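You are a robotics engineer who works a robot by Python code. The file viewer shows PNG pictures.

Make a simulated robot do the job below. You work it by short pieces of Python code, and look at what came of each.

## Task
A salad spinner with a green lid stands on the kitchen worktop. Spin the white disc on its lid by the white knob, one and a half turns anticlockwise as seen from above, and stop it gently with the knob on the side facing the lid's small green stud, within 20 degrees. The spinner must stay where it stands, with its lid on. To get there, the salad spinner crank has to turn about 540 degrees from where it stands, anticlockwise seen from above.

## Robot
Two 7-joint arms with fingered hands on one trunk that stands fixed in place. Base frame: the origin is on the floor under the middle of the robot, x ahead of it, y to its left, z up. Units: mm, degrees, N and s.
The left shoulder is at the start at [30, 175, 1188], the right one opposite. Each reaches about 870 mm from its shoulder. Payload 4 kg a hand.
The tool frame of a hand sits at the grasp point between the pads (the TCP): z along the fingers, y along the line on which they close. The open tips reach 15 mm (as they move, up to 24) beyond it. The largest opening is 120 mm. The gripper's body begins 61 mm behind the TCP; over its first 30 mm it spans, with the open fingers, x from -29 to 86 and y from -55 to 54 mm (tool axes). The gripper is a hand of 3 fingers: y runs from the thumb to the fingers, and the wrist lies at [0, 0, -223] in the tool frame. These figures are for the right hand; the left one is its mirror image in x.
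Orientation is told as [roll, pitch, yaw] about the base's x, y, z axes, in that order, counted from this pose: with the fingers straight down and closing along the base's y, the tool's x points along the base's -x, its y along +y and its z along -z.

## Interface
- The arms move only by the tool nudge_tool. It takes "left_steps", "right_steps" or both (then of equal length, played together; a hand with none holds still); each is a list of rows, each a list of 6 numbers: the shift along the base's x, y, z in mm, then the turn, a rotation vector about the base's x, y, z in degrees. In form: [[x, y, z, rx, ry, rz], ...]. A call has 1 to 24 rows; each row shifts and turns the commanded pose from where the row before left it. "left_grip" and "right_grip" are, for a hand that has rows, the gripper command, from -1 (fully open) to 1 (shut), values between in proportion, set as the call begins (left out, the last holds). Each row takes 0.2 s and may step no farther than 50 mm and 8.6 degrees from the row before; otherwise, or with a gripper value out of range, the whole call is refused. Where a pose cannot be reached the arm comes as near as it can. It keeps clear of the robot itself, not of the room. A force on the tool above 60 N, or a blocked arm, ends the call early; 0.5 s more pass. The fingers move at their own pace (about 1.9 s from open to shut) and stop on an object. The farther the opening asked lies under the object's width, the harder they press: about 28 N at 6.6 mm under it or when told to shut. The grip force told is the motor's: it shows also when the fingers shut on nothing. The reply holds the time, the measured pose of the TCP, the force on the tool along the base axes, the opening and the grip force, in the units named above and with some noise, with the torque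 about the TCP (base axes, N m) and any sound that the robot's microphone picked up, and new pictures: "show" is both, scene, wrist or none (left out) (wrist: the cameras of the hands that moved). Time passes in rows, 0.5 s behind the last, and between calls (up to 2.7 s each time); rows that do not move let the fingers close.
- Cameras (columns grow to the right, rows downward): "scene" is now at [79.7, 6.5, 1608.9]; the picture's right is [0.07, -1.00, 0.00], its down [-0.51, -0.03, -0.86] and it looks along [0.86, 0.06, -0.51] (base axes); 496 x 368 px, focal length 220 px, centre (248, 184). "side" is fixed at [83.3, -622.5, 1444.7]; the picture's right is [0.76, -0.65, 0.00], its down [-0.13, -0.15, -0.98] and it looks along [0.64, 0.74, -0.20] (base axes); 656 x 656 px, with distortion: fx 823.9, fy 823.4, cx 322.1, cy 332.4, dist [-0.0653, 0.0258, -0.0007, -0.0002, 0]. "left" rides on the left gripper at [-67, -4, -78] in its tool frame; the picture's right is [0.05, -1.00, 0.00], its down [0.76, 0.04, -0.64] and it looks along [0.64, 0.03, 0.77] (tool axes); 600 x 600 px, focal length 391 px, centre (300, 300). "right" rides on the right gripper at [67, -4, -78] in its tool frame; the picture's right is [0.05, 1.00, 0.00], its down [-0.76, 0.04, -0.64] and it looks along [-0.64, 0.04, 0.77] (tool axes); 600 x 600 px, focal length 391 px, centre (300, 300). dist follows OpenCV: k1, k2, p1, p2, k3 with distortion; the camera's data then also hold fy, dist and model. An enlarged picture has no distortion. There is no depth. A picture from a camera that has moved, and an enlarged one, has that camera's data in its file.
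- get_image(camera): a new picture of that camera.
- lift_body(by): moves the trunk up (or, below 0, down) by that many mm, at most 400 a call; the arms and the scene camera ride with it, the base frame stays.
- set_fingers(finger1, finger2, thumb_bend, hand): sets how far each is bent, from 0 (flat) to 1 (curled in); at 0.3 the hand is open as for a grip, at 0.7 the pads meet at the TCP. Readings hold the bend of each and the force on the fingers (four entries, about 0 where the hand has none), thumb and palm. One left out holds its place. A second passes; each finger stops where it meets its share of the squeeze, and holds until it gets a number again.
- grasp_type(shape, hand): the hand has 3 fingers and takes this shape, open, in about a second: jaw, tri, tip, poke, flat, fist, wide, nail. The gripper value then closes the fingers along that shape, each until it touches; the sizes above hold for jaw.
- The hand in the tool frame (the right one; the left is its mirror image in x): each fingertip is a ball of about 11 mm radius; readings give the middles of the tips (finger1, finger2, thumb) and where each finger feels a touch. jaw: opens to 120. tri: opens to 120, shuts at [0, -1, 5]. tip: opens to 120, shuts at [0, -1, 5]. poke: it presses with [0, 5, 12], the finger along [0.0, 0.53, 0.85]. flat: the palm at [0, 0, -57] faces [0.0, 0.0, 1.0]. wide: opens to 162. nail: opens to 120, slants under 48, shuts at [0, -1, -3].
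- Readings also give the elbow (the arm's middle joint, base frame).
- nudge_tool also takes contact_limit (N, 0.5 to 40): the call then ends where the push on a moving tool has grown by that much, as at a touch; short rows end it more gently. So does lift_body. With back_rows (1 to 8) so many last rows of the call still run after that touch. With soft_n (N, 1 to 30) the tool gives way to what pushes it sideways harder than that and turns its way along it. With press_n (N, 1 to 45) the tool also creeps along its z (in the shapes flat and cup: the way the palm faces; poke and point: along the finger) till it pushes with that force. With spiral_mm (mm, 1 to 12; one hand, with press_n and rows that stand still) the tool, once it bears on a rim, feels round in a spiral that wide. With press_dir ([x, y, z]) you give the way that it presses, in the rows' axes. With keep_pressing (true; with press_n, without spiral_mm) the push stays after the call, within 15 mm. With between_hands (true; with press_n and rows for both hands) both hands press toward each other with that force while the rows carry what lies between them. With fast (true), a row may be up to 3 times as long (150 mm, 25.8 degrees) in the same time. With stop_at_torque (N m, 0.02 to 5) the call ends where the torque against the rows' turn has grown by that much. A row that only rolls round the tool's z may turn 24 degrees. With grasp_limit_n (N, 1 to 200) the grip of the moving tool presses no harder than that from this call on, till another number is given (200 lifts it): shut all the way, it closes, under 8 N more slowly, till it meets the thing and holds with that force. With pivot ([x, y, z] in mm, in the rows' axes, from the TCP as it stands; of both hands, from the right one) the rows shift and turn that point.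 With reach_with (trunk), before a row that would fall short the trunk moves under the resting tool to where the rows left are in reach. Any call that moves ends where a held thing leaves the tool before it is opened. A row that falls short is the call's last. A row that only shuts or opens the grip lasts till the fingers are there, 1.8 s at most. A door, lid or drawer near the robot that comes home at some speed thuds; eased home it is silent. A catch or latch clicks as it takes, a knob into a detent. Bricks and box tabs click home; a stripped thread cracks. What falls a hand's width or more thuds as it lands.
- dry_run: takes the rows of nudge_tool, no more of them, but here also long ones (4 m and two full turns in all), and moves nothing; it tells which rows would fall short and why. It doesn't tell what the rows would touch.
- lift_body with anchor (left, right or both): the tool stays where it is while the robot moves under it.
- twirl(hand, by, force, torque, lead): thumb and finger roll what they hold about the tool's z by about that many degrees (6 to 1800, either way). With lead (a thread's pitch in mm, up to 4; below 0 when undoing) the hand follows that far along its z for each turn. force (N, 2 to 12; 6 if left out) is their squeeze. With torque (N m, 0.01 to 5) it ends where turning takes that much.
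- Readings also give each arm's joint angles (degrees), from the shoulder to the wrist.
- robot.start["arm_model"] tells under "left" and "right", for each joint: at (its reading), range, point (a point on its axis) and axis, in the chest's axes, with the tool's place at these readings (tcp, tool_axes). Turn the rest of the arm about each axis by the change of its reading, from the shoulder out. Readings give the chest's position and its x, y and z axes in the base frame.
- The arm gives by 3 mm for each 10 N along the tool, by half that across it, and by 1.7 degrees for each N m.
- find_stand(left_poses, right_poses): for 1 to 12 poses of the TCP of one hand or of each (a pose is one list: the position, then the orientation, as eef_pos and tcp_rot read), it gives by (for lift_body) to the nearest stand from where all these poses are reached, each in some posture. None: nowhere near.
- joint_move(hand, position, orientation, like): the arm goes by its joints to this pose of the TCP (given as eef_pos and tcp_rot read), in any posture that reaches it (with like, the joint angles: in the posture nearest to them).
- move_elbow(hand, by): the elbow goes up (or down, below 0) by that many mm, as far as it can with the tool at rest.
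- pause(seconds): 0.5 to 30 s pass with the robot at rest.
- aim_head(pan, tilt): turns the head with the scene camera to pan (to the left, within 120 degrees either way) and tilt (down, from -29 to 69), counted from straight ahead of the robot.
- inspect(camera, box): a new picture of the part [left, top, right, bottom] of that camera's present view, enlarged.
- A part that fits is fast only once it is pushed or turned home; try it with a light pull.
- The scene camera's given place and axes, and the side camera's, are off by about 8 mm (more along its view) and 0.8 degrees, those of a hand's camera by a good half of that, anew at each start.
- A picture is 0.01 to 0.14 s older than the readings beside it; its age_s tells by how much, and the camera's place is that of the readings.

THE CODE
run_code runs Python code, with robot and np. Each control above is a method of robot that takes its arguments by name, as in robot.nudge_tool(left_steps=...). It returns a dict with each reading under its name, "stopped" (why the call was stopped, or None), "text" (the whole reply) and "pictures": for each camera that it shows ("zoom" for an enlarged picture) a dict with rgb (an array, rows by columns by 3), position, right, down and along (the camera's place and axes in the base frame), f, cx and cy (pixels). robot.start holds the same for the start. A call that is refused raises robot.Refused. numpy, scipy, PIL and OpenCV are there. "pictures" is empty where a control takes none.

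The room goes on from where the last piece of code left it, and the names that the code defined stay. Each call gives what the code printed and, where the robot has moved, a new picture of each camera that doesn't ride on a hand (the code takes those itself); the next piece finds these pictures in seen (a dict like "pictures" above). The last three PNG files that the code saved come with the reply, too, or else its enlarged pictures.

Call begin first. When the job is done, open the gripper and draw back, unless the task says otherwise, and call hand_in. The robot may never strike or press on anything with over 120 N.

Request:
begin()

```text
The code runs in /workdir/runs/start0.
t: 0.0
left_eef_pos: [443.1, 61.0, 1408.9]
left_tcp_rot: [0.1, 0.0, -0.1]
left_force: [-0.2, 0.2, 0.1]
left_ft_torque: [-0.02, -0.01, -0.01]
left_width: 120.0
left_grasp_force: 0.1
left_shape: jaw
left_bend: [0.3, 0.3, 0.3]
left_finger forces: [0.0, 0.0, 0.0, 0.0, 0.0, 0.0]
left_fingertips: [[-14.8, 71.1, 4.6], [14.5, 70.7, 4.5], [-0.6, -72.1, 3.2]]
left_joint angles: [-35.9, 30.0, -8.0, 46.5, -14.7, 112.9, 113.9]
left_elbow: [194.8, 167.6, 1479.8]
right_eef_pos: [404.6, -290.5, 1412.9]
right_tcp_rot: [0.0, 0.0, 0.0]
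right_force: [-0.1, 0.4, 0.7]
right_ft_torque: [-0.01, -0.01, 0.01]
right_width: 120.1
right_grasp_force: 0.0
right_shape: jaw
right_bend: [0.3, 0.3, 0.3]
right_finger forces: [0.0, 0.0, 0.0, 0.0, 0.1, 0.1]
right_fingertips: [[15.1, 69.8, 5.1], [-15.3, 70.6, 4.6], [-0.2, -71.6, 3.2]]
right_joint angles: [-2.4, 11.4, 6.1, 58.2, -22.7, 111.9, -89.9]
right_elbow: [132.0, -277.4, 1489.2]
trunk travel left (down, up): [-250.0, 290.0]
chest position: [0.4, 0.3, 1187.1]
chest axes: [[1.0, 0.0, -0.0003], [0.0, 1.0, 0.0], [0.0003, 0.0, 1.0]]
head pan, tilt: [3.7, 30.4]
at 0 s; pictures: scene, side
```

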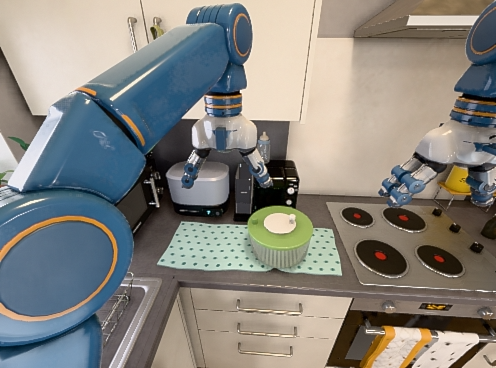

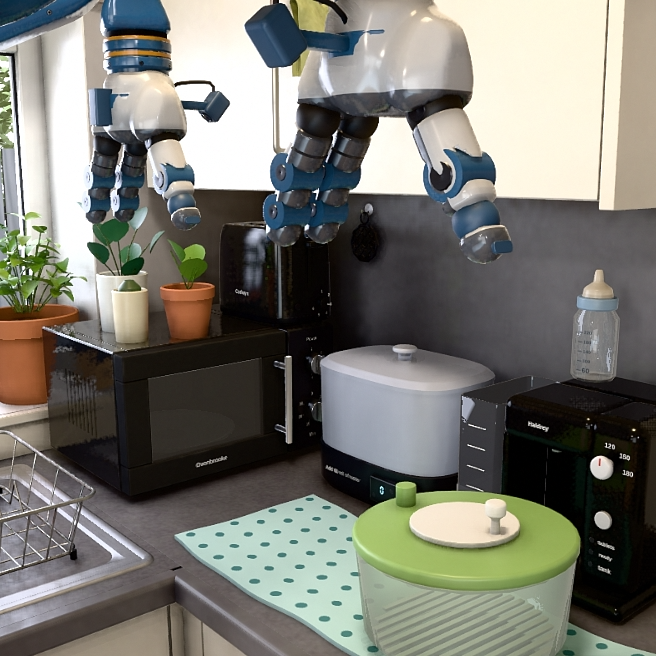

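```python
import numpy as np, json
from PIL import Image
print(robot.start.keys())
for k,v in robot.start['pictures'].items():
    print(k,{kk:vv for kk,vv in v.items() if kk!='rgb'})
print(robot.start['arm_model'])
z1=robot.inspect(camera='scene',box=[235,190,325,280])
z2=robot.inspect(camera='side',box=[340,440,600,656])
for z in (z1,z2):
    print(z['text'])
    for k,v in z['pictures'].items():
        print(k,{kk:vv for kk,vv in v.items() if kk!='rgb'}, v['rgb'].shape)
```

```text
dict_keys(['stopped', 'text', 't', 'left_eef_pos', 'left_tcp_rot', 'left_force', 'left_ft_torque', 'left_width', 'left_grasp_force', 'left_shape', 'left_bend', 'left_finger forces', 'left_fingertips', 'left_joint angles', 'left_elbow', 'right_eef_pos', 'right_tcp_rot', 'right_force', 'right_ft_torque', 'right_width', 'right_grasp_force', 'right_shape', 'right_bend', 'right_finger forces', 'right_fingertips', 'right_joint angles', 'right_elbow', 'trunk travel left (down, up)', 'chest position', 'chest axes', 'head pan, tilt', 'pictures', 'arm_model'])
scene {'position': array([  79.7,    6.5, 1608.9]), 'right': array([ 0.065 , -0.9979,  0.    ]), 'down': array([-0.505 , -0.0329, -0.8625]), 'along': array([ 0.8607,  0.0561, -0.506 ]), 'f': 220.1, 'cx': 248.0, 'cy': 184.0, 'age_s': 0.041}
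right {'position': array([ 335.7, -294.7, 1491.3]), 'right': array([-5.420e-02,  9.985e-01, -5.000e-04]), 'down': array([0.7647, 0.0419, 0.643 ]), 'along': array([ 0.6422,  0.0344, -0.7658]), 'f': 390.9, 'cx': 300.0, 'cy': 300.0, 'age_s': 0.037}
left {'position': array([ 510.6,   57.9, 1487.3]), 'right': array([-5.390e-02, -9.985e-01,  1.000e-04]), 'down': array([-0.7646,  0.0413,  0.6431]), 'along': array([-0.6422,  0.0345, -0.7657]), 'f': 390.9, 'cx': 300.0, 'cy': 300.0, 'age_s': 0.04}
side {'position': array([  83.3, -622.5, 1444.7]), 'right': array([ 0.7577, -0.6526,  0.    ]), 'down': array([-0.1332, -0.1546, -0.979 ]), 'along': array([ 0.6388,  0.7418, -0.2041]), 'f': 823.9, 'cx': 322.1, 'cy': 332.4, 'fy': 823.4, 'dist': array([-0.0653,  0.0258, -0.0007, -0.0002,  0.    ]), 'model': 'radial', 'age_s': 0.042}
{'left': {'at': [-35.91, 30.03, -8.05, 46.46, -14.69, 112.88, 113.94], 'range': [[-129.0, 129.0], [-84.0, 118.0], [-147.0, 147.0], [2.0, 147.0], [-164.0, 164.0], [-115.0, 115.0], [-172.0, 172.0]], 'point': [[29.6, 120.1, -150.1], [29.6, 175.0, 0.2], [70.0, 177.1, 91.5], [192.4, 162.8, 292.5], [266.5, 139.9, 362.8], [442.3, 61.8, 444.1], [442.4, 61.8, 374.1]], 'axis': [[-0.0003, 0.3429, 0.9394], [0.5866, 0.7609, -0.2775], [-0.4051, -0.0211, -0.914], [0.4826, 0.8442, -0.2334], [-0.842, 0.3737, -0.3891], [0.4057, 0.914, 0.0002], [-0.0005, 0.0, 1.0]], 'slides': [False, False, False, False, False, False, False], 'tcp': [442.4, 61.8, 221.5], 'tool_axes': [[-1.0, -0.0001, -0.0005], [-0.0001, 1.0, 0.0], [0.0005, 0.0, -1.0]]}, 'right': {'at': [-2.44, 11.4, 6.08, 58.19, -22.74, 111.9, -89.88], 'range': [[-129.0, 129.0], [-84.0, 118.0], [-147.0, 147.0], [2.0, 147.0], [-164.0, 164.0], [-115.0, 115.0], [-172.0, 172.0]], 'point': [[29.6, -120.1, -150.1], [29.6, -175.0, 0.2],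 [49.3, -207.8, 92.4], [130.1, -276.8, 302.8], [208.9, -290.6, 370.3], [402.7, -290.2, 448.3], [402.8, -290.2, 378.3]], 'axis': [[0.0003, 0.3429, -0.9394], [-0.0426, 0.9385, 0.3426], [0.1971, -0.3283, 0.9238], [-0.1462, 0.9219, 0.3588], [0.9277, 0.0019, 0.3733], [-0.0021, 1.0, 0.0002], [0.0004, 0.0002, -1.0]], 'slides': [False, False, False, False, False, False, False], 'tcp': [402.8, -290.2, 225.7], 'tool_axes': [[-1.0, -0.0001, -0.0004], [-0.0001, 1.0, 0.0002], [0.0004, 0.0002, -1.0]]}}
4.09 times; it has an f, cx and cy of its own
zoom {'position': array([  79.7,    6.5, 1608.9]), 'right': array([ 0.065 , -0.9979,  0.    ]), 'down': array([-0.505 , -0.0329, -0.8625]), 'along': array([ 0.8607,  0.0561, -0.506 ]), 'f': 900.0, 'cx': 117.2, 'cy': -24.5, 'age_s': 0.041} (368, 496, 3)
2.48 times; it has an f, cx and cy of its own
zoom {'position': array([  83.3, -622.5, 1444.7]), 'right': array([ 0.7577, -0.6526,  0.    ]), 'down': array([-0.1332, -0.1546, -0.979 ]), 'along': array([ 0.6388,  0.7418, -0.2041]), 'f': 2041.3, 'cx': -44.6, 'cy': -191.1, 'age_s': 0.042} (656, 656, 3)
at 0 s; pictures: 002_zoom.png, 003_zoom.png
```

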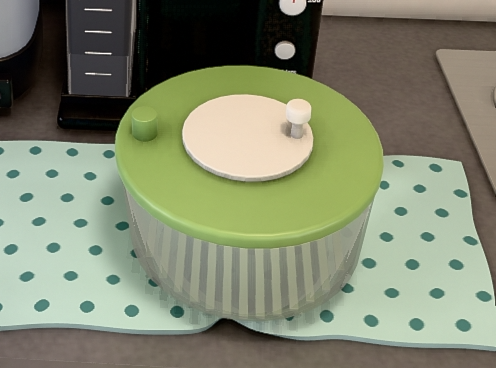

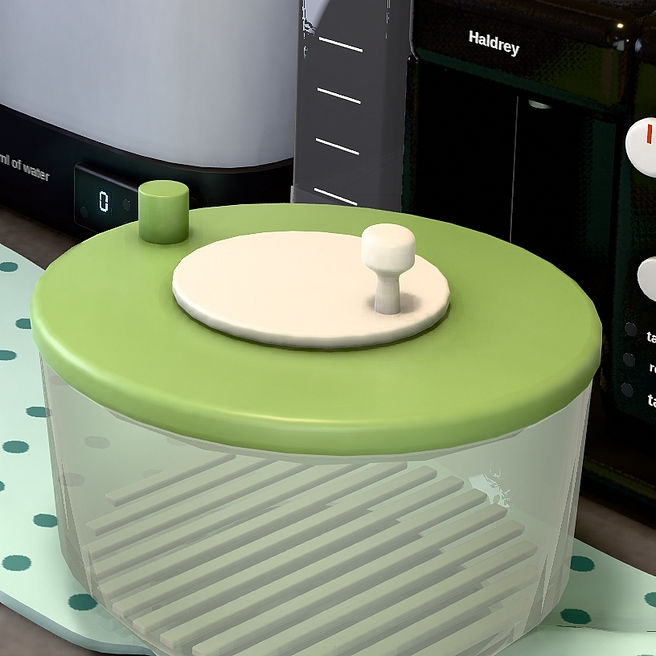

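```python
def ray(p,u,v):
    d=p['along']+p['right']*(u-p['cx'])/p['f']+p['down']*(v-p['cy'])/p.get('fy',p['f'])
    return np.array(p['position'],float), d/np.linalg.norm(d)
def tri(rs):
    A=np.zeros((3,3));b=np.zeros(3)
    for o,d in rs:
        M=np.eye(3)-np.outer(d,d);A+=M;b+=M@o
    x=np.linalg.solve(A,b)
    return x,[round(float(np.linalg.norm(np.cross(x-o,d))),1) for o,d in rs]
def onz(p,u,v,z):
    o,d=ray(p,u,v);return o+d*(z-o[2])/d[2]
def proj(p,X):
    d=np.array(X,float)-p['position'];zz=d@p['along']
    return np.array([p['cx']+p['f']*(d@p['right'])/zz,p['cy']+p.get('fy',p['f'])*(d@p['down'])/zz])
a=z1['pictures']['zoom'];b=z2['pictures']['zoom']
print('knob top',tri([ray(a,298.5,104),ray(b,388,233)]))
print('knob base',tri([ray(a,295,135),ray(b,387,310)]))
print('stud top',tri([ray(a,144,113),ray(b,163,188)]))
print('disc',tri([ray(a,247.5,135),ray(b,311,282)]))
for k in ('left','right'):
    Image.fromarray(robot.start['pictures'][k]['rgb']).save(f'{k}0.png')
```

```text
knob top (array([ 757.0266245 , -120.45677751, 1083.51339221]), [5.0, 5.0])
knob base (array([ 757.09082721, -121.00380938, 1047.26801344]), [6.0, 6.0])
stud top (array([ 769.65431905,   24.0301775 , 1055.49420584]), [5.4, 5.4])
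disc (array([ 759.6234786 ,  -76.48072722, 1043.4169701 ]), [6.6, 6.6])
at 0 s; pictures: left0.png, right0.png
```

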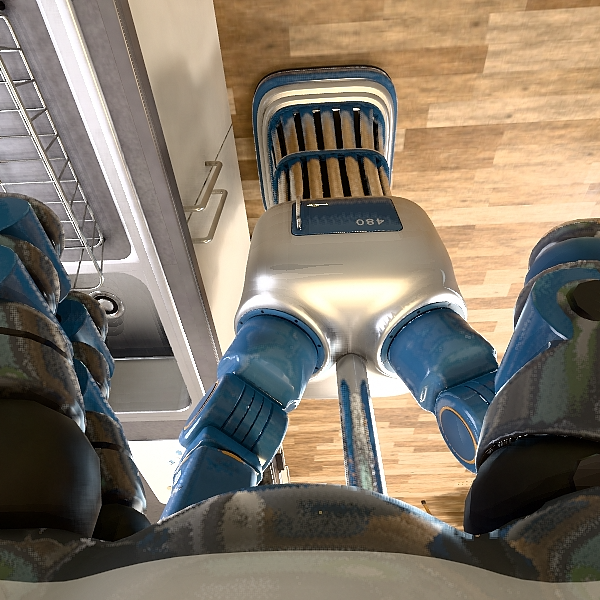

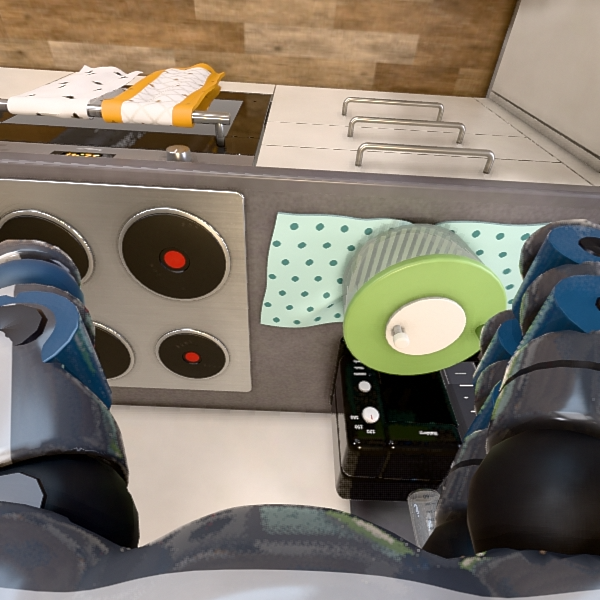

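```python
from scipy.spatial.transform import Rotation as Rot
R0=np.diag([-1.,1,-1])
def Rof(rpy): return Rot.from_euler('xyz',rpy,degrees=True).as_matrix()@R0
def rpyof(R): return Rot.from_matrix(R@R0.T).as_euler('xyz',degrees=True)
def Rtilt(th,az=0):
    t=np.radians(th)
    z=np.array([np.cos(t),0,-np.sin(t)]);x=np.array([np.sin(t),0,np.cos(t)]);y=np.cross(z,x)
    return Rot.from_euler('z',az,degrees=True).as_matrix()@np.c_[x,y,z]
for th in (55,50,48,45,40):
    poses=[[759+45*np.cos(a),-76+45*np.sin(a),1075,*rpyof(Rtilt(th,7))] for a in np.radians(np.arange(0,360,45))]
    r=robot.find_stand(right_poses=[list(map(float,p)) for p in poses])
    print(th,r['text'])
for sh in ('tri','tip','jaw'):
    r=robot.grasp_type(shape=sh,hand='right')
    print(sh,r['right_fingertips'],r['right_width'])
    for g in (0.3,0.6):
        r=robot.nudge_tool(right_steps=[[0]*6]*3,right_grip=g)
        print(' ',g,r['right_fingertips'],r['right_width'],r['right_bend'])
    r=robot.nudge_tool(right_steps=[[0]*6],show='none')
    z=robot.inspect(camera='side',box=[200,0,560,300])
    Image.fromarray(z['pictures']['zoom']['rgb']).save(f'shape_{sh}.png')
```

```text
55 by: None
50 by: None
48 by: None
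45 by: None
40 by: 0.0
tri [[15.1, 69.8, 5.1], [-15.3, 70.6, 4.6], [-0.2, -71.6, 3.2]] 120.1
  0.3 [[15.2, 31.5, 5.3], [-15.0, 30.8, 4.8], [-0.1, -32.1, 2.2]] 41.3 [0.56, 0.56, 0.56]
  0.6 [[15.3, 22.1, 5.3], [-15.0, 22.8, 4.7], [-0.1, -22.8, 2.9]] 23.6 [0.63, 0.63, 0.62]
tip [[15.0, 68.2, 6.0], [-15.0, 67.6, 5.4], [1.1, -67.7, 4.3]] 120.1
  0.3 [[14.9, 31.4, 5.3], [-15.0, 31.0, 4.9], [0.4, -33.0, 2.9]] 41.4 [0.56, 0.56, 0.56]
  0.6 [[15.1, 21.1, 4.0], [-13.8, 20.4, 4.4], [-0.4, -23.4, 3.2]] 23.4 [0.63, 0.63, 0.62]
jaw [[15.2, 67.0, 5.4], [-14.8, 67.5, 6.5], [0.4, -69.9, 4.2]] 118.2
  0.3 [[14.9, 32.6, 5.2], [-15.1, 32.9, 4.9], [0.0, -33.2, 2.5]] 42.0 [0.56, 0.56, 0.56]
  0.6 [[14.8, 20.4, 3.8], [-14.7, 21.0, 3.7], [0.4, -22.5, 2.9]] 23.7 [0.63, 0.63, 0.62]
at 15 s; pictures: scene, side, shape_tri.png, shape_tip.png, shape_jaw.png
```

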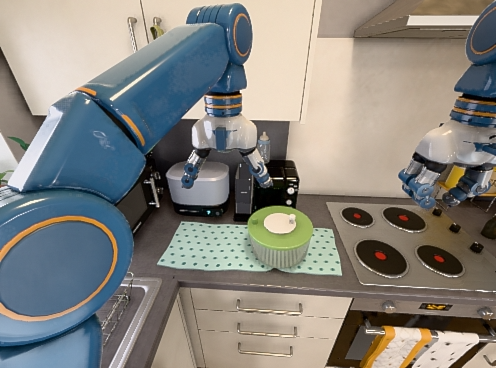

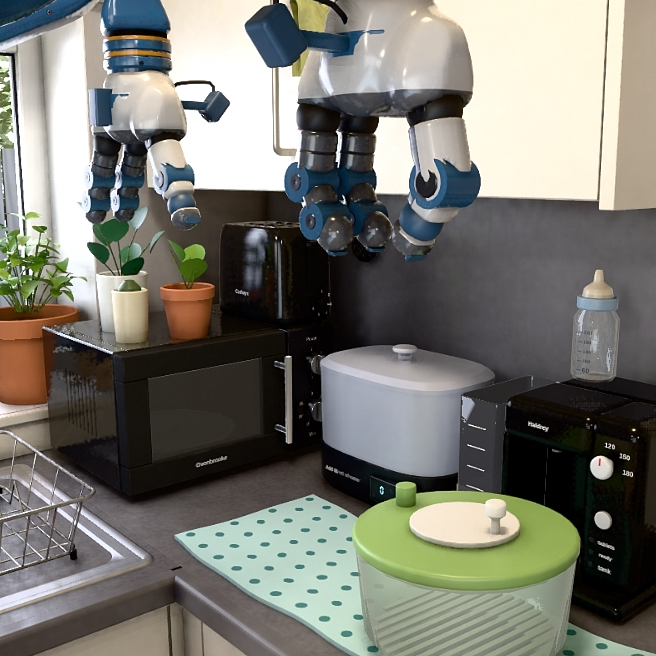

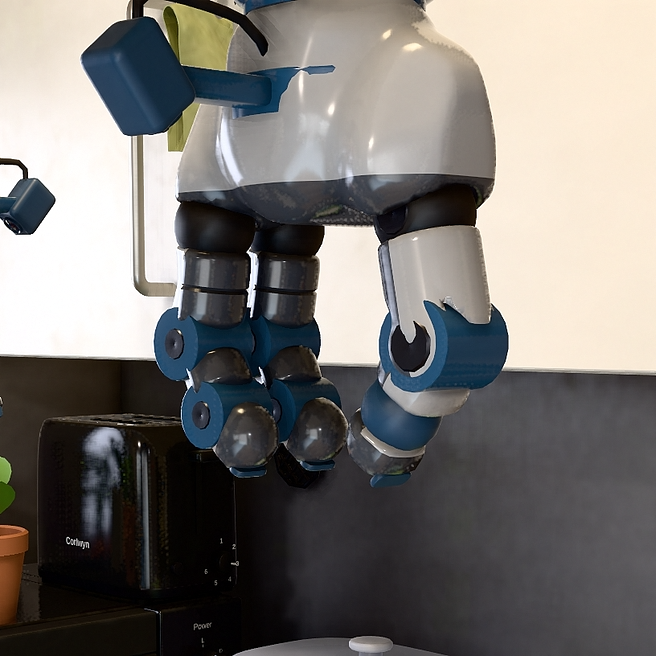

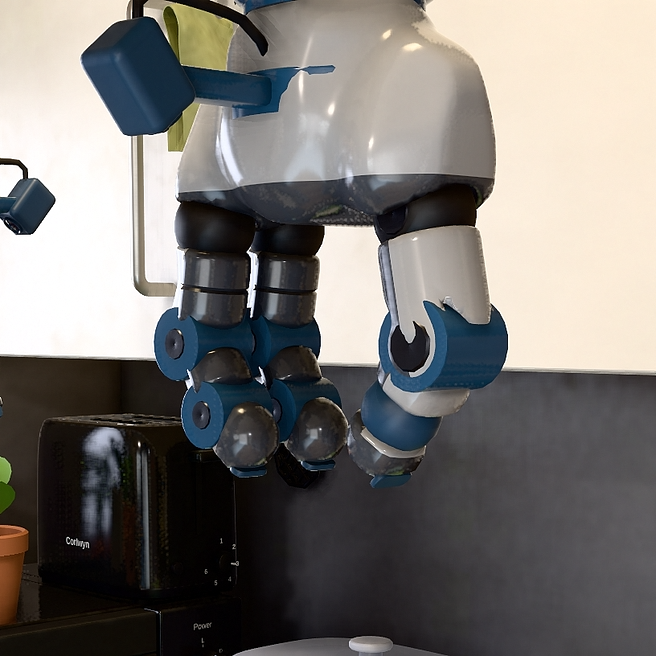

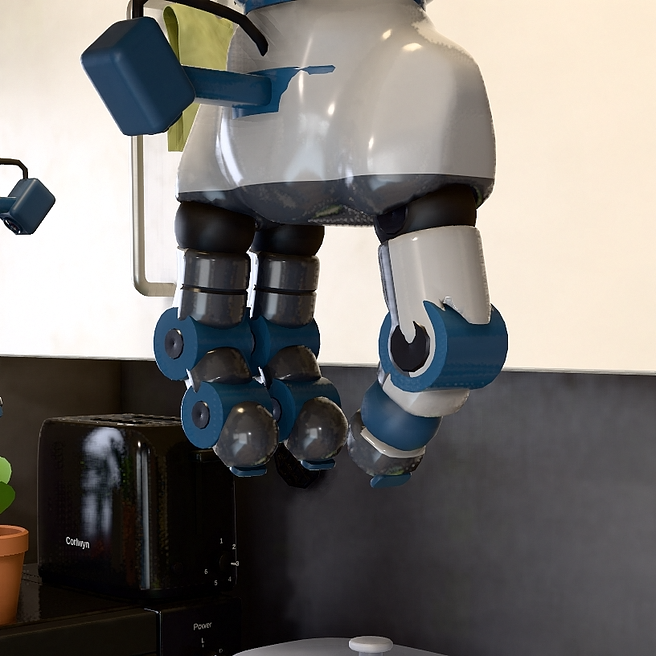

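```python
last=r
def state():
    return last
def mk(dp,rv,step=30,ang=7):
    dp=np.array(dp,float);rv=np.array(rv,float)
    n=int(max(1,np.ceil(np.linalg.norm(dp)/step),np.ceil(np.linalg.norm(rv)/ang)))
    return [list(map(float,np.r_[dp/n,rv/n]))]*n
def rows_to(p,R,step=30,ang=7):
    p0=np.array(last['right_eef_pos']);Rc=Rof(last['right_tcp_rot'])
    return mk(np.array(p)-p0,Rot.from_matrix(R@Rc.T).as_rotvec(degrees=True),step,ang)
def brief(r):
    print(r['stopped'],'t',r['t'],'pos',r['right_eef_pos'],'rot',r['right_tcp_rot'],'F',r['right_force'],'T',r['right_ft_torque'],'w',r['right_width'],'g',r['right_grasp_force'])
def go(rows,**k):
    global last
    for i in range(0,len(rows),24):
        last=robot.nudge_tool(right_steps=rows[i:i+24],**k)
        brief(last)
        if last['stopped']: print(last['text']);break
    return last
rows=mk([0,0,0],[0,0,-173],ang=15)
print(robot.dry_run(right_steps=rows)['text'])
go(rows,right_grip=-0.2)
print(last['right_joint angles'])
rows=rows_to([640,-130,1250],Rtilt(42,7))
print(len(rows),rows[0])
print(robot.dry_run(right_steps=rows)['text'])
```

```text
every row is in reach
right fingertips at the last pose, as now bent (base frame): [[421.0, -310.0, 1410.0], [391.0, -314.0, 1410.0], [400.0, -266.0, 1411.0]]
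None t 18.0 pos [404.7, -290.7, 1412.5] rot [-0.3, -0.1, -173.2] F [-0.1, -0.1, -0.2] T [0.0, 0.0, -0.02] w 71.7 g 0.0
[-14.8, 11.6, -11.0, 58.0, -18.8, 111.1, 80.4]
11 [21.39090909090909, 14.609090909090908, -14.772727272727273, 0.499838463323624, -4.344130375050475, 0.005698217491684591]
every row is in reach
right fingertips at the last pose, as now bent (base frame): [[658.0, -175.0, 1259.0], [638.0, -177.0, 1237.0], [636.0, -82.0, 1248.0]]
at 18 s; pictures: scene, side
```

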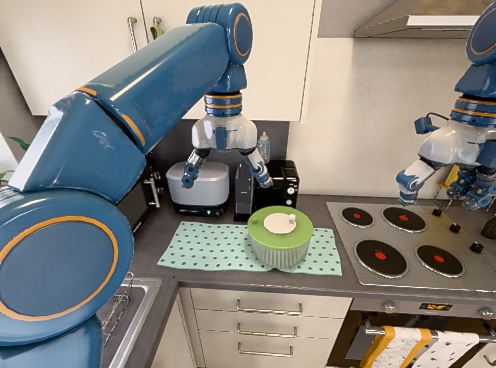

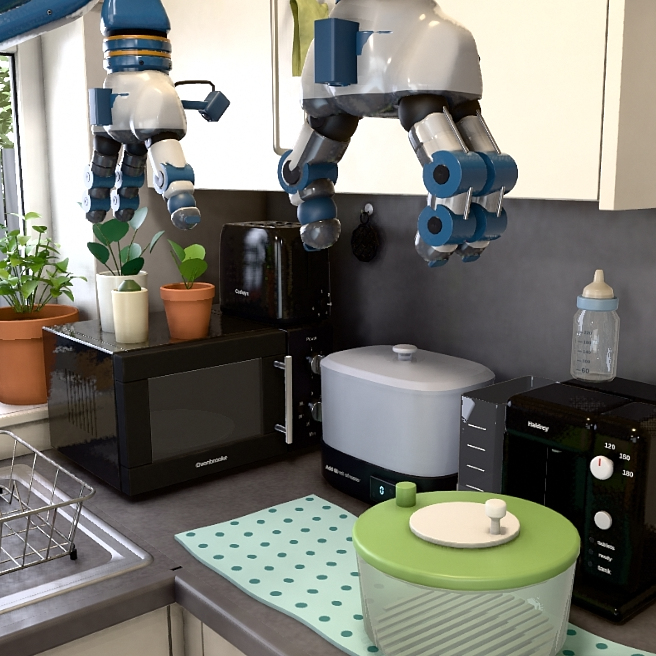

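```python
go(rows,right_grip=-1)
views=[]
def shot(name=None):
    p=robot.get_image(camera='right')['pictures']['right']
    views.append((p,dict(last)))
    if name: Image.fromarray(p['rgb']).save(name)
    return p
p=shot('w0.png')
print({k:v for k,v in p.items() if k!='rgb'}, last['right_joint angles'], last['right_elbow'], last['chest position'])
```

```text
None t 20.8 pos [638.0, -130.5, 1250.7] rot [0.1, 48.1, -173.0] F [-0.4, -0.2, 0.1] T [0.02, 0.04, -0.02] w 119.2 g 0.1
{'position': array([ 623.6, -129. , 1351.8]), 'right': array([ 0.1563, -0.9868,  0.041 ]), 'down': array([-0.9771, -0.1606, -0.139 ]), 'along': array([ 0.1438, -0.0183, -0.9895]), 'f': 390.9, 'cx': 300.0, 'cy': 300.0, 'age_s': 0.048} [-23.4, 23.4, -14.8, 93.2, -33.2, 21.4, 112.8] [181.9, -223.4, 1481.7] [-0.1, -0.0, 1187.2]
at 21 s; pictures: scene, side, w0.png
```

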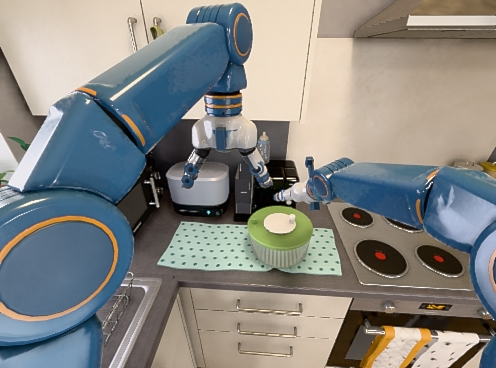

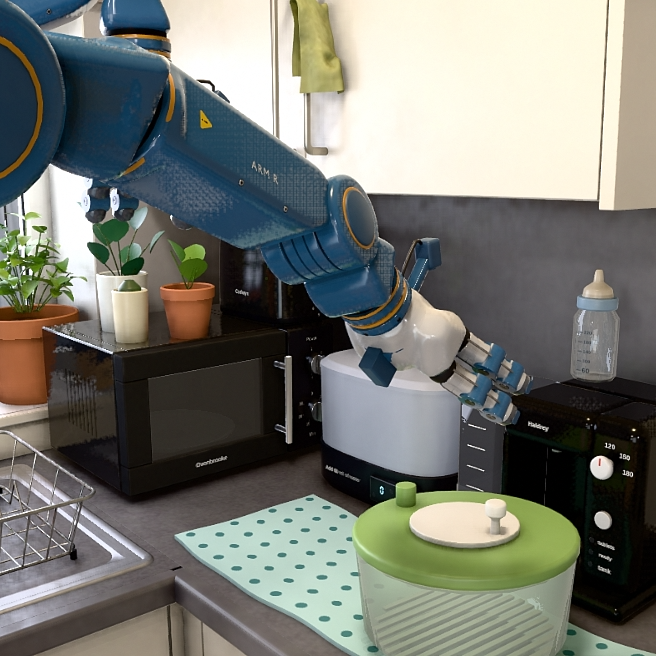

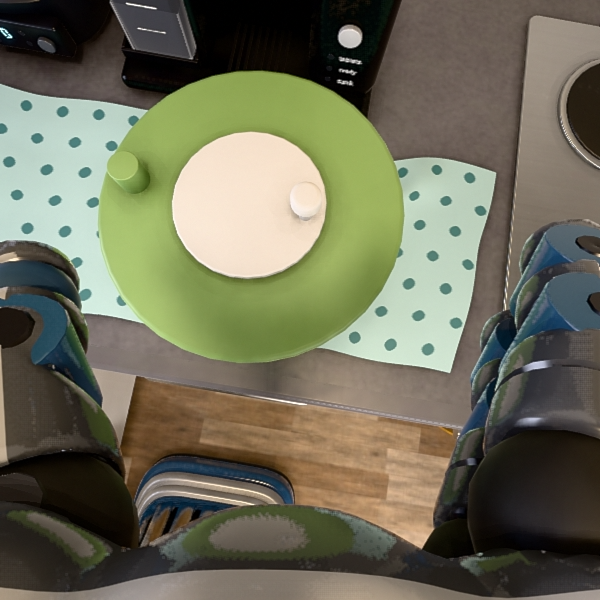

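```python
Rg=Rtilt(42,7)
for i,P in enumerate([[740,-30,1165],[740,-130,1165],[700,-90,1140]]):
    go(rows_to(P,Rg,step=20)+[[0]*6]*2)
    shot(f'w{i+1}.png')
```

```text
None t 23.2 pos [740.4, -28.2, 1165.1] rot [0.1, 48.0, -173.0] F [-0.1, 0.0, 0.5] T [0.03, -0.01, 0.01] w 119.2 g 0.1
None t 24.9 pos [740.7, -130.6, 1164.3] rot [0.1, 48.1, -173.0] F [0.4, 0.4, -0.6] T [0.01, 0.0, -0.03] w 119.2 g 0.0
None t 26.3 pos [700.0, -90.6, 1140.0] rot [0.0, 48.0, -173.0] F [0.5, 0.2, 0.9] T [-0.02, -0.04, -0.02] w 119.2 g 0.0
at 26 s; pictures: scene, side, w1.png, w2.png, w3.png
```

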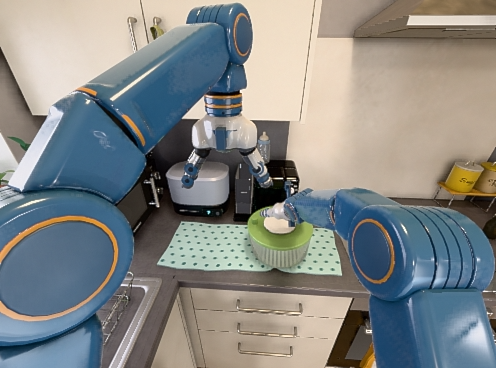

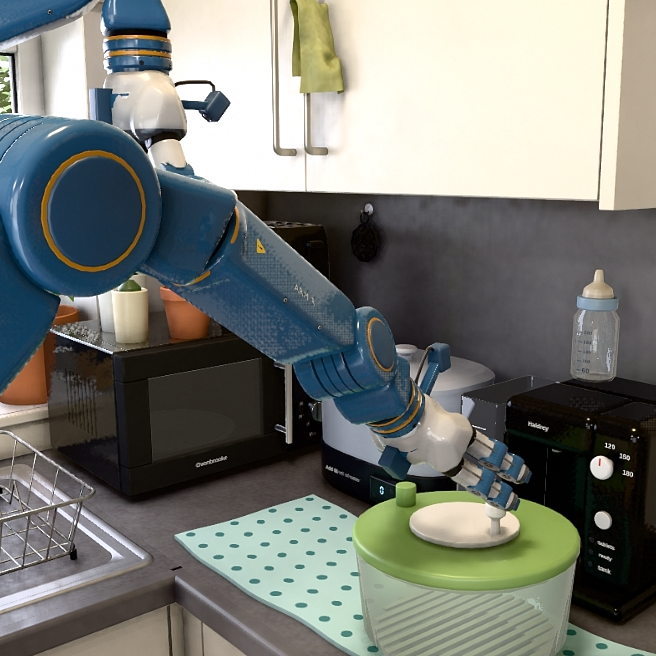

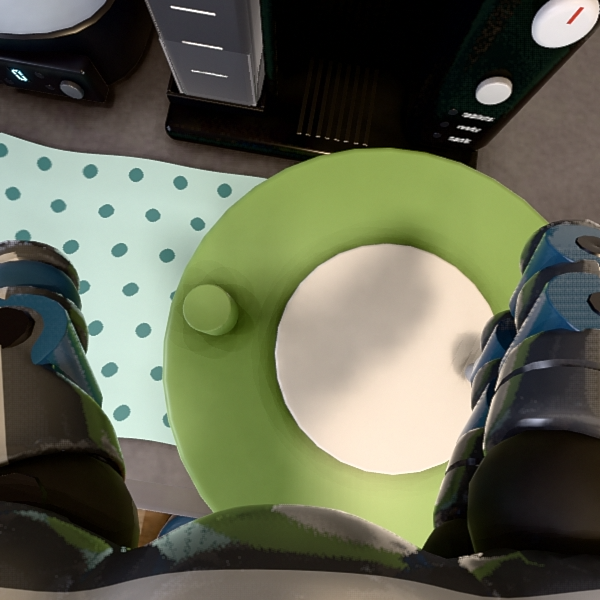

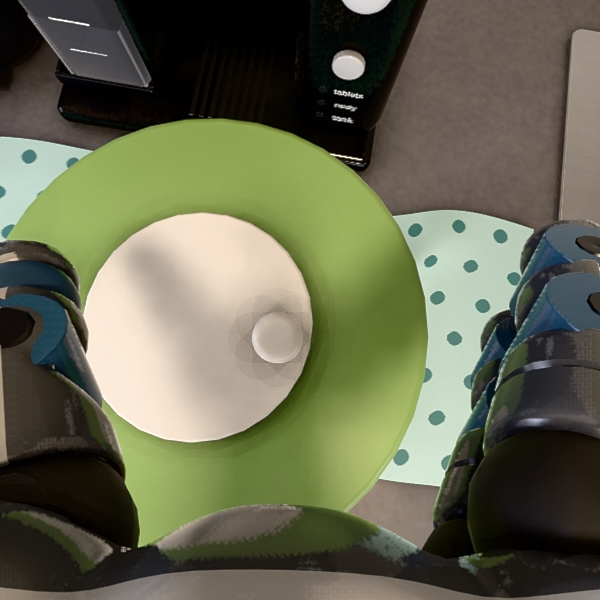

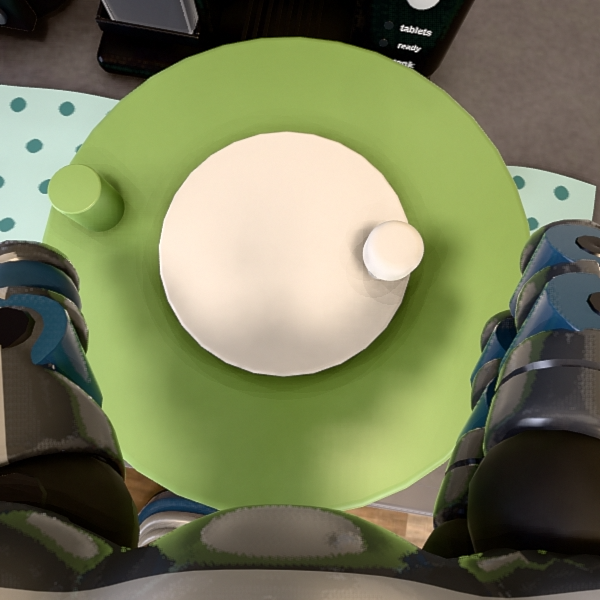

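```python
import cv2
from scipy.optimize import least_squares
def edge_pts(p,inner='white'):
    im=p['rgb'].astype(float)
    R,G,B=im[...,0],im[...,1],im[...,2]
    white=((R>G*1.0)&(R>110)&(B>0.7*R)).astype(np.uint8)
    green=((G>R*1.05)&(G>B*1.45)&(G>45)).astype(np.uint8)
    white=cv2.morphologyEx(white,cv2.MORPH_OPEN,np.ones((3,3)))
    c=proj(p,[755,-76,1048]).astype(int)
    n,lab=cv2.connectedComponents(white)
    m=(lab==lab[c[1],c[0]]).astype(np.uint8)
    cs,_=cv2.findContours(m,cv2.RETR_EXTERNAL,cv2.CHAIN_APPROX_NONE)
    c=max(cs,key=len)[:,0,:]
    gd=cv2.dilate(green,np.ones((7,7)))
    return c[gd[c[:,1],c[:,0]]>0]+0.5
E=[edge_pts(v[0]) for v in views]
def onzv(p,uv,z):
    d=p['along'][None]+np.outer((uv[:,0]-p['cx'])/p['f'],p['right'])+np.outer((uv[:,1]-p['cy'])/p['f'],p['down'])
    return p['position']+d*((z-p['position'][2])/d[:,2])[:,None]
def res(x):
    return np.concatenate([np.linalg.norm(onzv(v[0],e,x[2])[:,:2]-x[:2],axis=1)-x[3] for v,e in zip(views,E)])
s=least_squares(res,[755,-76,1045,60],loss='soft_l1',f_scale=0.4)
print(s.x,np.median(abs(s.fun)))
for v,e in zip(views,E):
    X=onzv(v[0],e,s.x[2])[:,:2]
    q=least_squares(lambda x:np.linalg.norm(X-x[:2],axis=1)-x[2],s.x[[0,1,3]],loss='soft_l1',f_scale=0.4);print(q.x,len(e))
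print('knob',tri([ray(views[0][0],305.5,199),ray(views[2][0],277.5,337),ray(views[3][0],394,250)]))
print('stud',tri([ray(views[0][0],123,165),ray(views[1][0],209,309),ray(views[3][0],75,189)]))
```

```text
[ 735.1685594   -82.90358409 1060.84008501   59.65189419] 0.5012837053804517
[734.52711475 -84.35089199  59.0617524 ] 425
[734.342519   -83.45763272  60.36420763] 406
[735.23825874 -83.01688512  59.20770094] 593
[735.40458696 -82.5659362   59.91517123] 706
knob (array([ 733.19450239, -125.90957247, 1090.94737585]), [0.7, 0.7, 0.5])
stud (array([ 741.69160058,   11.46772083, 1076.24878352]), [1.4, 0.4, 1.0])
at 26 s; pictures: none, as the robot has not moved
```

```python
def Rz_tool(a): return Rot.from_euler('z',a,degrees=True).as_matrix()
targets=[([720,-90,1180],Rtilt(42,7)),([700,-60,1180],Rtilt(40,35)),([700,-100,1180],Rtilt(40,-20)),([700,-80,1180],Rtilt(20,7)),([720,-80,1180],Rtilt(52,7)),([700,-40,1185],Rtilt(42,7)@Rz_tool(25)),([700,-120,1185],Rtilt(42,7)@Rz_tool(-25))]
ims=[]
for P,R in targets:
    rows=rows_to(P,R,step=20,ang=6)
    t=robot.dry_run(right_steps=rows)['text']
    if not t.startswith('every row'): print('skip',P,t);continue
    go(rows+[[0]*6]*3)
    ims.append(shot()['rgb'])
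go(rows_to([720,-100,1170],Rg,step=20,ang=6))
while len(ims)<8: ims.append(np.zeros_like(ims[0]))
Image.fromarray(np.vstack([np.hstack(ims[:4]),np.hstack(ims[4:8])])).resize((1600,800)).save('m.png')
```

```text
None t 27.8 pos [719.4, -90.5, 1180.0] rot [0.0, 48.0, -173.0] F [0.4, -0.2, 0.2] T [0.01, 0.04, 0.02] w 119.2 g 0.0
None t 29.5 pos [697.7, -58.9, 1180.2] rot [0.2, 49.8, -144.7] F [0.9, 0.2, -0.3] T [0.02, 0.03, 0.0] w 119.2 g 0.1
None t 33.3 pos [702.2, -99.8, 1179.8] rot [-0.3, 50.2, 159.8] F [-0.2, -0.9, 0.2] T [0.0, -0.01, -0.01] w 119.2 g 0.0
None t 35.3 pos [699.7, -81.5, 1180.9] rot [1.0, 70.1, -172.3] F [0.6, 0.3, 0.6] T [0.01, 0.05, -0.05] w 119.2 g 0.0
None t 37.2 pos [719.6, -78.6, 1180.1] rot [-0.1, 37.6, -173.0] F [-0.4, 1.0, -0.3] T [-0.01, -0.04, -0.03] w 119.2 g 0.1
None t 39.0 pos [700.6, -40.6, 1184.8] rot [-25.4, 42.5, 151.9] F [0.3, 0.6, 0.3] T [0.02, 0.04, 0.0] w 119.2 g 0.0
None t 41.6 pos [699.7, -119.8, 1183.0] rot [25.1, 42.1, -138.1] F [-0.4, 0.7, 0.4] T [0.03, 0.0, 0.0] w 119.2 g 0.1
None t 43.0 pos [720.4, -99.1, 1171.5] rot [0.0, 47.9, -173.3] F [-0.6, 0.9, -0.6] T [0.03, 0.02, 0.02] w 119.2 g 0.0
at 43 s; pictures: scene, side, m.png
```

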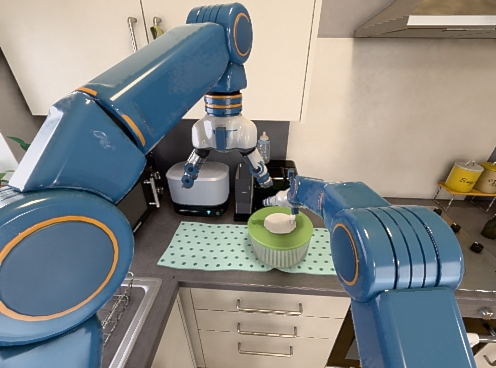

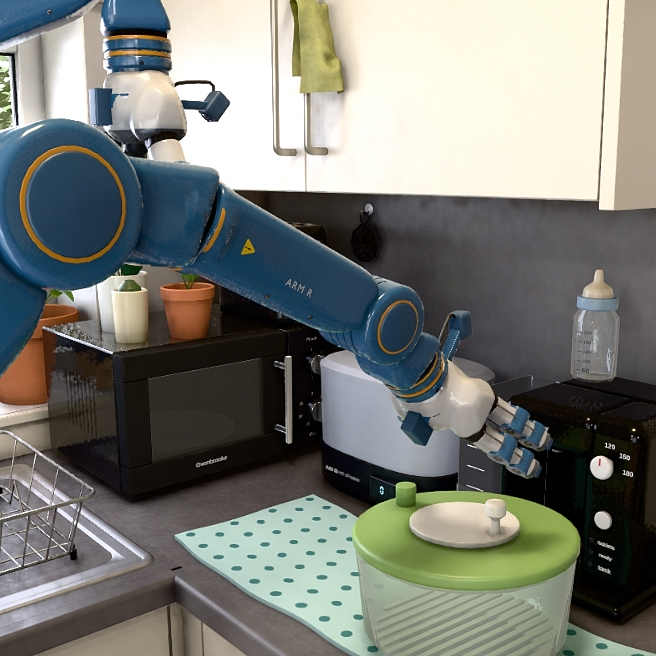

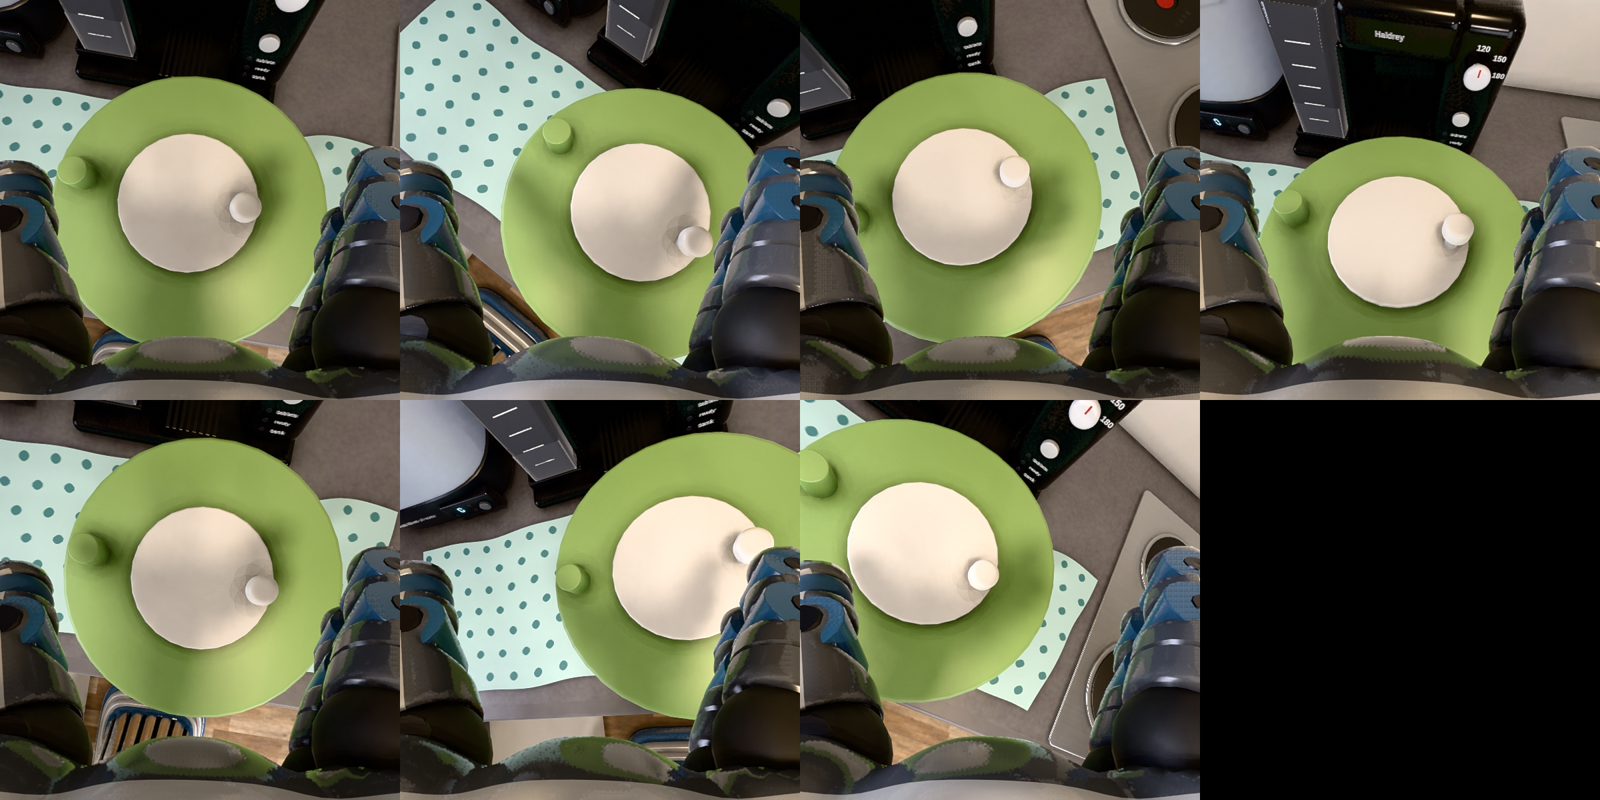

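```python
E=[edge_pts(v[0])[::4] for v in views]
def corr(p,c):
    M=np.c_[p['right'],p['down'],p['along']]
    M2=M@Rot.from_rotvec(c[3:6],degrees=True).as_matrix()
    q=dict(p);q['position']=p['position']+M@c[:3];q['right'],q['down'],q['along']=M2.T
    return q
def res(x):
    c=x[4:10]
    r=[ (np.linalg.norm(onzv(corr(v[0],c),e,x[2])[:,:2]-x[:2],axis=1)-x[3])/3 for v,e in zip(views,E)]
    return np.concatenate(r+[c[:3]/4*0.5,c[3:]/0.45*0.5])
s=least_squares(res,[735,-83,1060,60,0,0,0,0,0,0],loss='soft_l1',f_scale=0.5)
print(s.x.round(2),np.median(abs(s.fun))*3)
cal=s.x[4:10]
for v,e in zip(views,E):
    X=onzv(corr(v[0],cal),e,s.x[2])[:,:2]
    q=least_squares(lambda x:np.linalg.norm(X-x[:2],axis=1)-x[2],s.x[[0,1,3]],loss='soft_l1',f_scale=0.4);print(q.x.round(2),len(e))
V=[corr(v[0],cal) for v in views]
print('knob',tri([ray(V[0],305.5,199),ray(V[2],277.5,337),ray(V[3],394,250)]))
print('stud',tri([ray(V[0],123,165),ray(V[1],209,309),ray(V[3],75,189)]))
z=robot.inspect(camera='side',box=[440,470,550,560])
```

```text
[ 7.35560e+02 -8.32900e+01  1.06569e+03  5.94800e+01  3.95000e+00
  1.18000e+00 -3.13000e+00  6.20000e-01 -9.10000e-01 -3.20000e-01] 0.3978896138975614
[735.59 -82.55  59.25] 107
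[735.49 -83.2   59.56] 102
[735.62 -83.58  59.08] 149
[735.64 -82.97  59.6 ] 177
[736.19 -83.69  59.58] 149
[736.11 -83.13  59.49] 151
[736.03 -83.65  59.64] 148
[735.02 -81.94  59.34] 146
[735.36 -83.64  59.52] 137
[734.88 -82.96  59.17] 125
[734.97 -83.53  59.31] 150
knob (array([ 733.16450996, -126.1013801 , 1097.05212294]), [0.8, 0.4, 0.4])
stud (array([ 741.20130903,   10.7014063 , 1083.23304454]), [0.3, 0.5, 0.3])
at 43 s; pictures: 062_zoom.png
```

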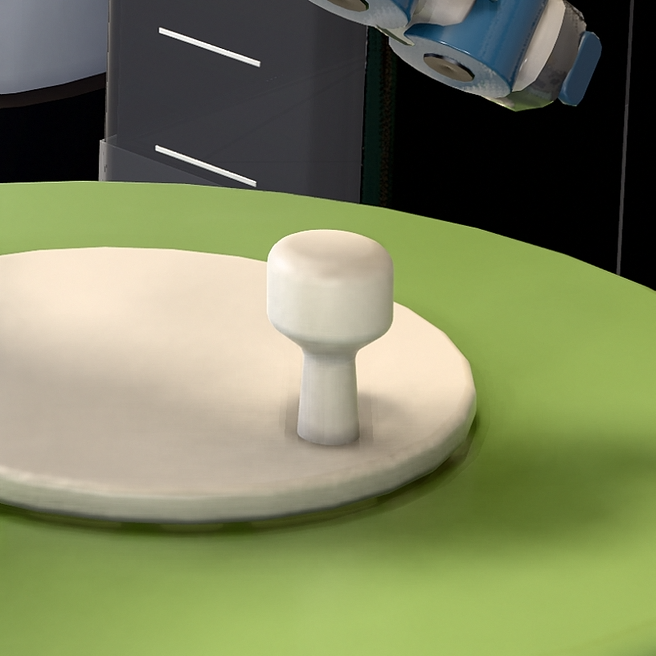

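```python
C=np.array([735.6,-83.3]);rad=42.9
for th in (58,55,52,50,48):
    poses=[[C[0]+rad*np.cos(a),C[1]+rad*np.sin(a),1095,*rpyof(Rtilt(th,7))] for a in np.radians(np.arange(7,367,45))]
    r=robot.find_stand(right_poses=[list(map(float,p)) for p in poses])
    print(th,r['text'])
# overlay knob model on the views
tiles=[]
for p in V:
    c=proj(p,[733.2,-126.1,1095]);
    M=np.array([[4,0,150-4*c[0]],[0,4,150-4*c[1]]],float)
    Mw=M.copy();Mw[:,2]+=1.5
    im=cv2.warpAffine(p['rgb'],Mw,(300,300),flags=cv2.INTER_CUBIC)
    for zz,col in ((1099,(255,0,0)),(1088,(0,0,255))):
        for a in np.radians(np.arange(0,360,15)):
            q=M@np.r_[proj(p,[733.2+11.2*np.cos(a),-126.1+11.2*np.sin(a),zz]),1]
            cv2.circle(im,(int(q[0]),int(q[1])),1,col,-1)
    tiles.append(im)
tiles.append(np.zeros_like(im))
Image.fromarray(np.vstack([np.hstack(tiles[i:i+4]) for i in (0,4,8)])).save('k.png')
```

```text
58 by: None
55 by: None
52 by: None
50 by: 100.0
48 by: 100.0
at 43 s; pictures: scene, side, k.png
```

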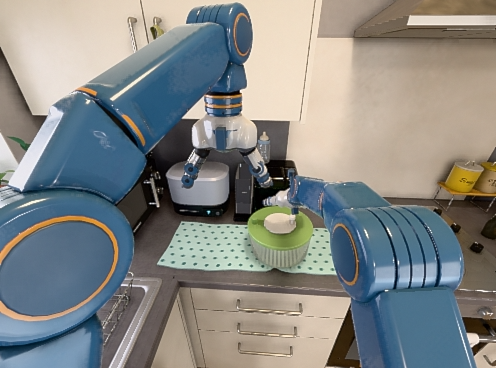

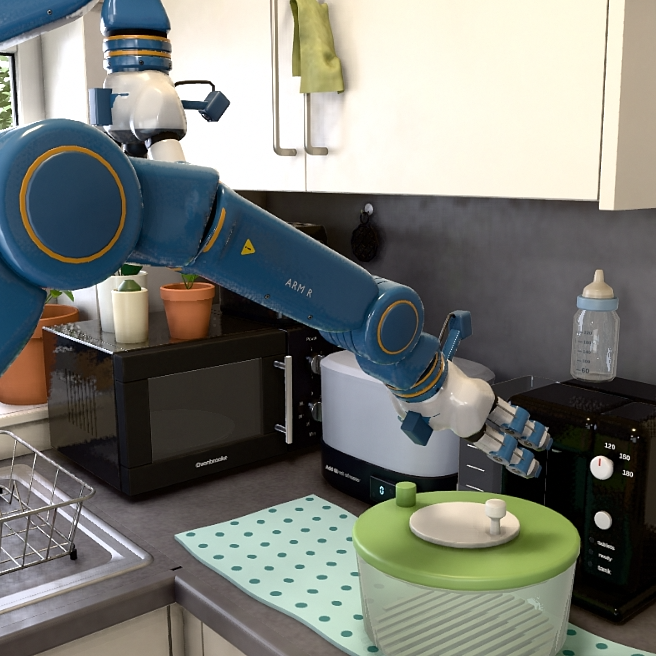

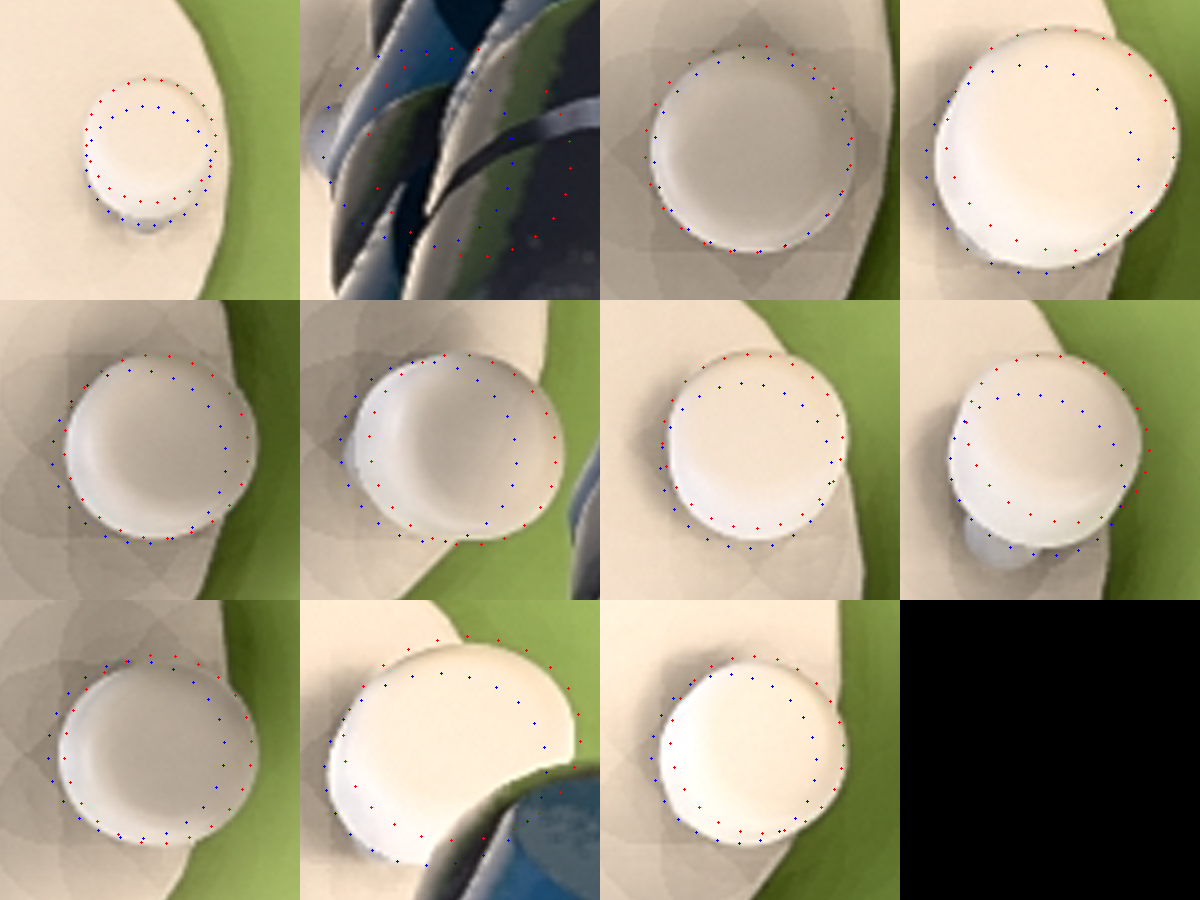

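```python
last=robot.lift_body(by=85,anchor='right');brief(last);print(last['chest position'])
Rg=Rtilt(47,7);rad=43.1;zk=1094.5;a0=-93.2
off=Rg@np.array([0,1,4.])
def Pk(a,dz=0): 
    a=np.radians(a);return np.array([C[0]+rad*np.cos(a),C[1]+rad*np.sin(a),zk+dz])-off
def arc(a1,a2,st):
    n=int(np.ceil(abs(a2-a1)/st));A=np.linspace(a1,a2,n+1)
    return [list(map(float,np.r_[Pk(A[i+1])-Pk(A[i]),0,0,0])) for i in range(n)]
go(rows_to(Pk(a0,60),Rg,step=15)+[[0]*6]*2,right_grip=0.1)
print(Pk(a0,60),rpyof(Rg))
print(robot.dry_run(right_steps=[[0,0,-60,0,0,0]]+arc(a0,a0+360,16))['text'])
for k in range(4):
    go(arc(a0+90*k,a0+90*k+90,8))
    print('   err',(np.array(last['right_eef_pos'])-Pk(a0+90*k+90,60)).round(1),last['right_joint angles'],last['chest position'])
p=shot('w.png')
```

```text
None t 45.0 pos [719.5, -99.4, 1170.1] rot [0.1, 47.9, -173.2] F [-0.7, -0.6, -0.2] T [-0.04, -0.01, -0.02] w 119.2 g 0.0
[0.2, 1.1, 1273.6]
None t 46.5 pos [730.8, -125.6, 1157.6] rot [-0.3, 43.2, -172.9] F [-0.4, 0.3, 0.1] T [0.01, 0.0, -0.01] w 58.9 g 2.2
[ 730.3645644  -125.67270955 1157.42541481] [   0.   43. -173.]
every row is in reach
right fingertips at the last pose, as now bent (base frame): [[750.0, -164.0, 1106.0], [728.0, -167.0, 1085.0], [727.0, -85.0, 1097.0]]
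None t 49.8 pos [777.8, -85.5, 1158.8] rot [-0.3, 43.3, -172.9] F [-0.1, 0.0, -0.8] T [0.02, -0.02, 0.03] w 55.1 g 0.1
   err [ 2.  -0.5  1.4] [-19.9, 64.1, -27.8, 55.3, 11.3, 22.8, 82.3] [0.1, 1.1, 1273.7]
None t 52.7 pos [734.5, -41.1, 1160.0] rot [-0.3, 43.3, -172.9] F [0.1, -0.2, -0.8] T [-0.04, -0.02, -0.02] w 55.1 g 0.1
   err [-0.7 -1.5  2.6] [-29.5, 60.1, -31.8, 69.7, 11.4, 15.6, 87.1] [0.2, 1.0, 1273.7]
None t 55.4 pos [689.5, -81.5, 1159.1] rot [-0.3, 43.3, -172.9] F [0.6, -1.0, 0.1] T [0.0, 0.01, -0.01] w 55.1 g 0.0
   err [-0.2 -1.3  1.7] [-28.5, 50.1, -29.3, 86.6, 9.9, 6.9, 82.4] [-0.0, 0.7, 1273.7]
None t 58.1 pos [730.9, -125.9, 1158.6] rot [-0.3, 43.2, -172.9] F [0.0, -0.4, 0.1] T [0.0, 0.01, 0.01] w 55.1 g 0.1
   err [ 0.5 -0.2  1.2] [-18.2, 52.7, -23.7, 75.0, 8.9, 12.9, 77.5] [0.3, 0.9, 1273.7]
at 58 s; pictures: scene, side, w.png
```

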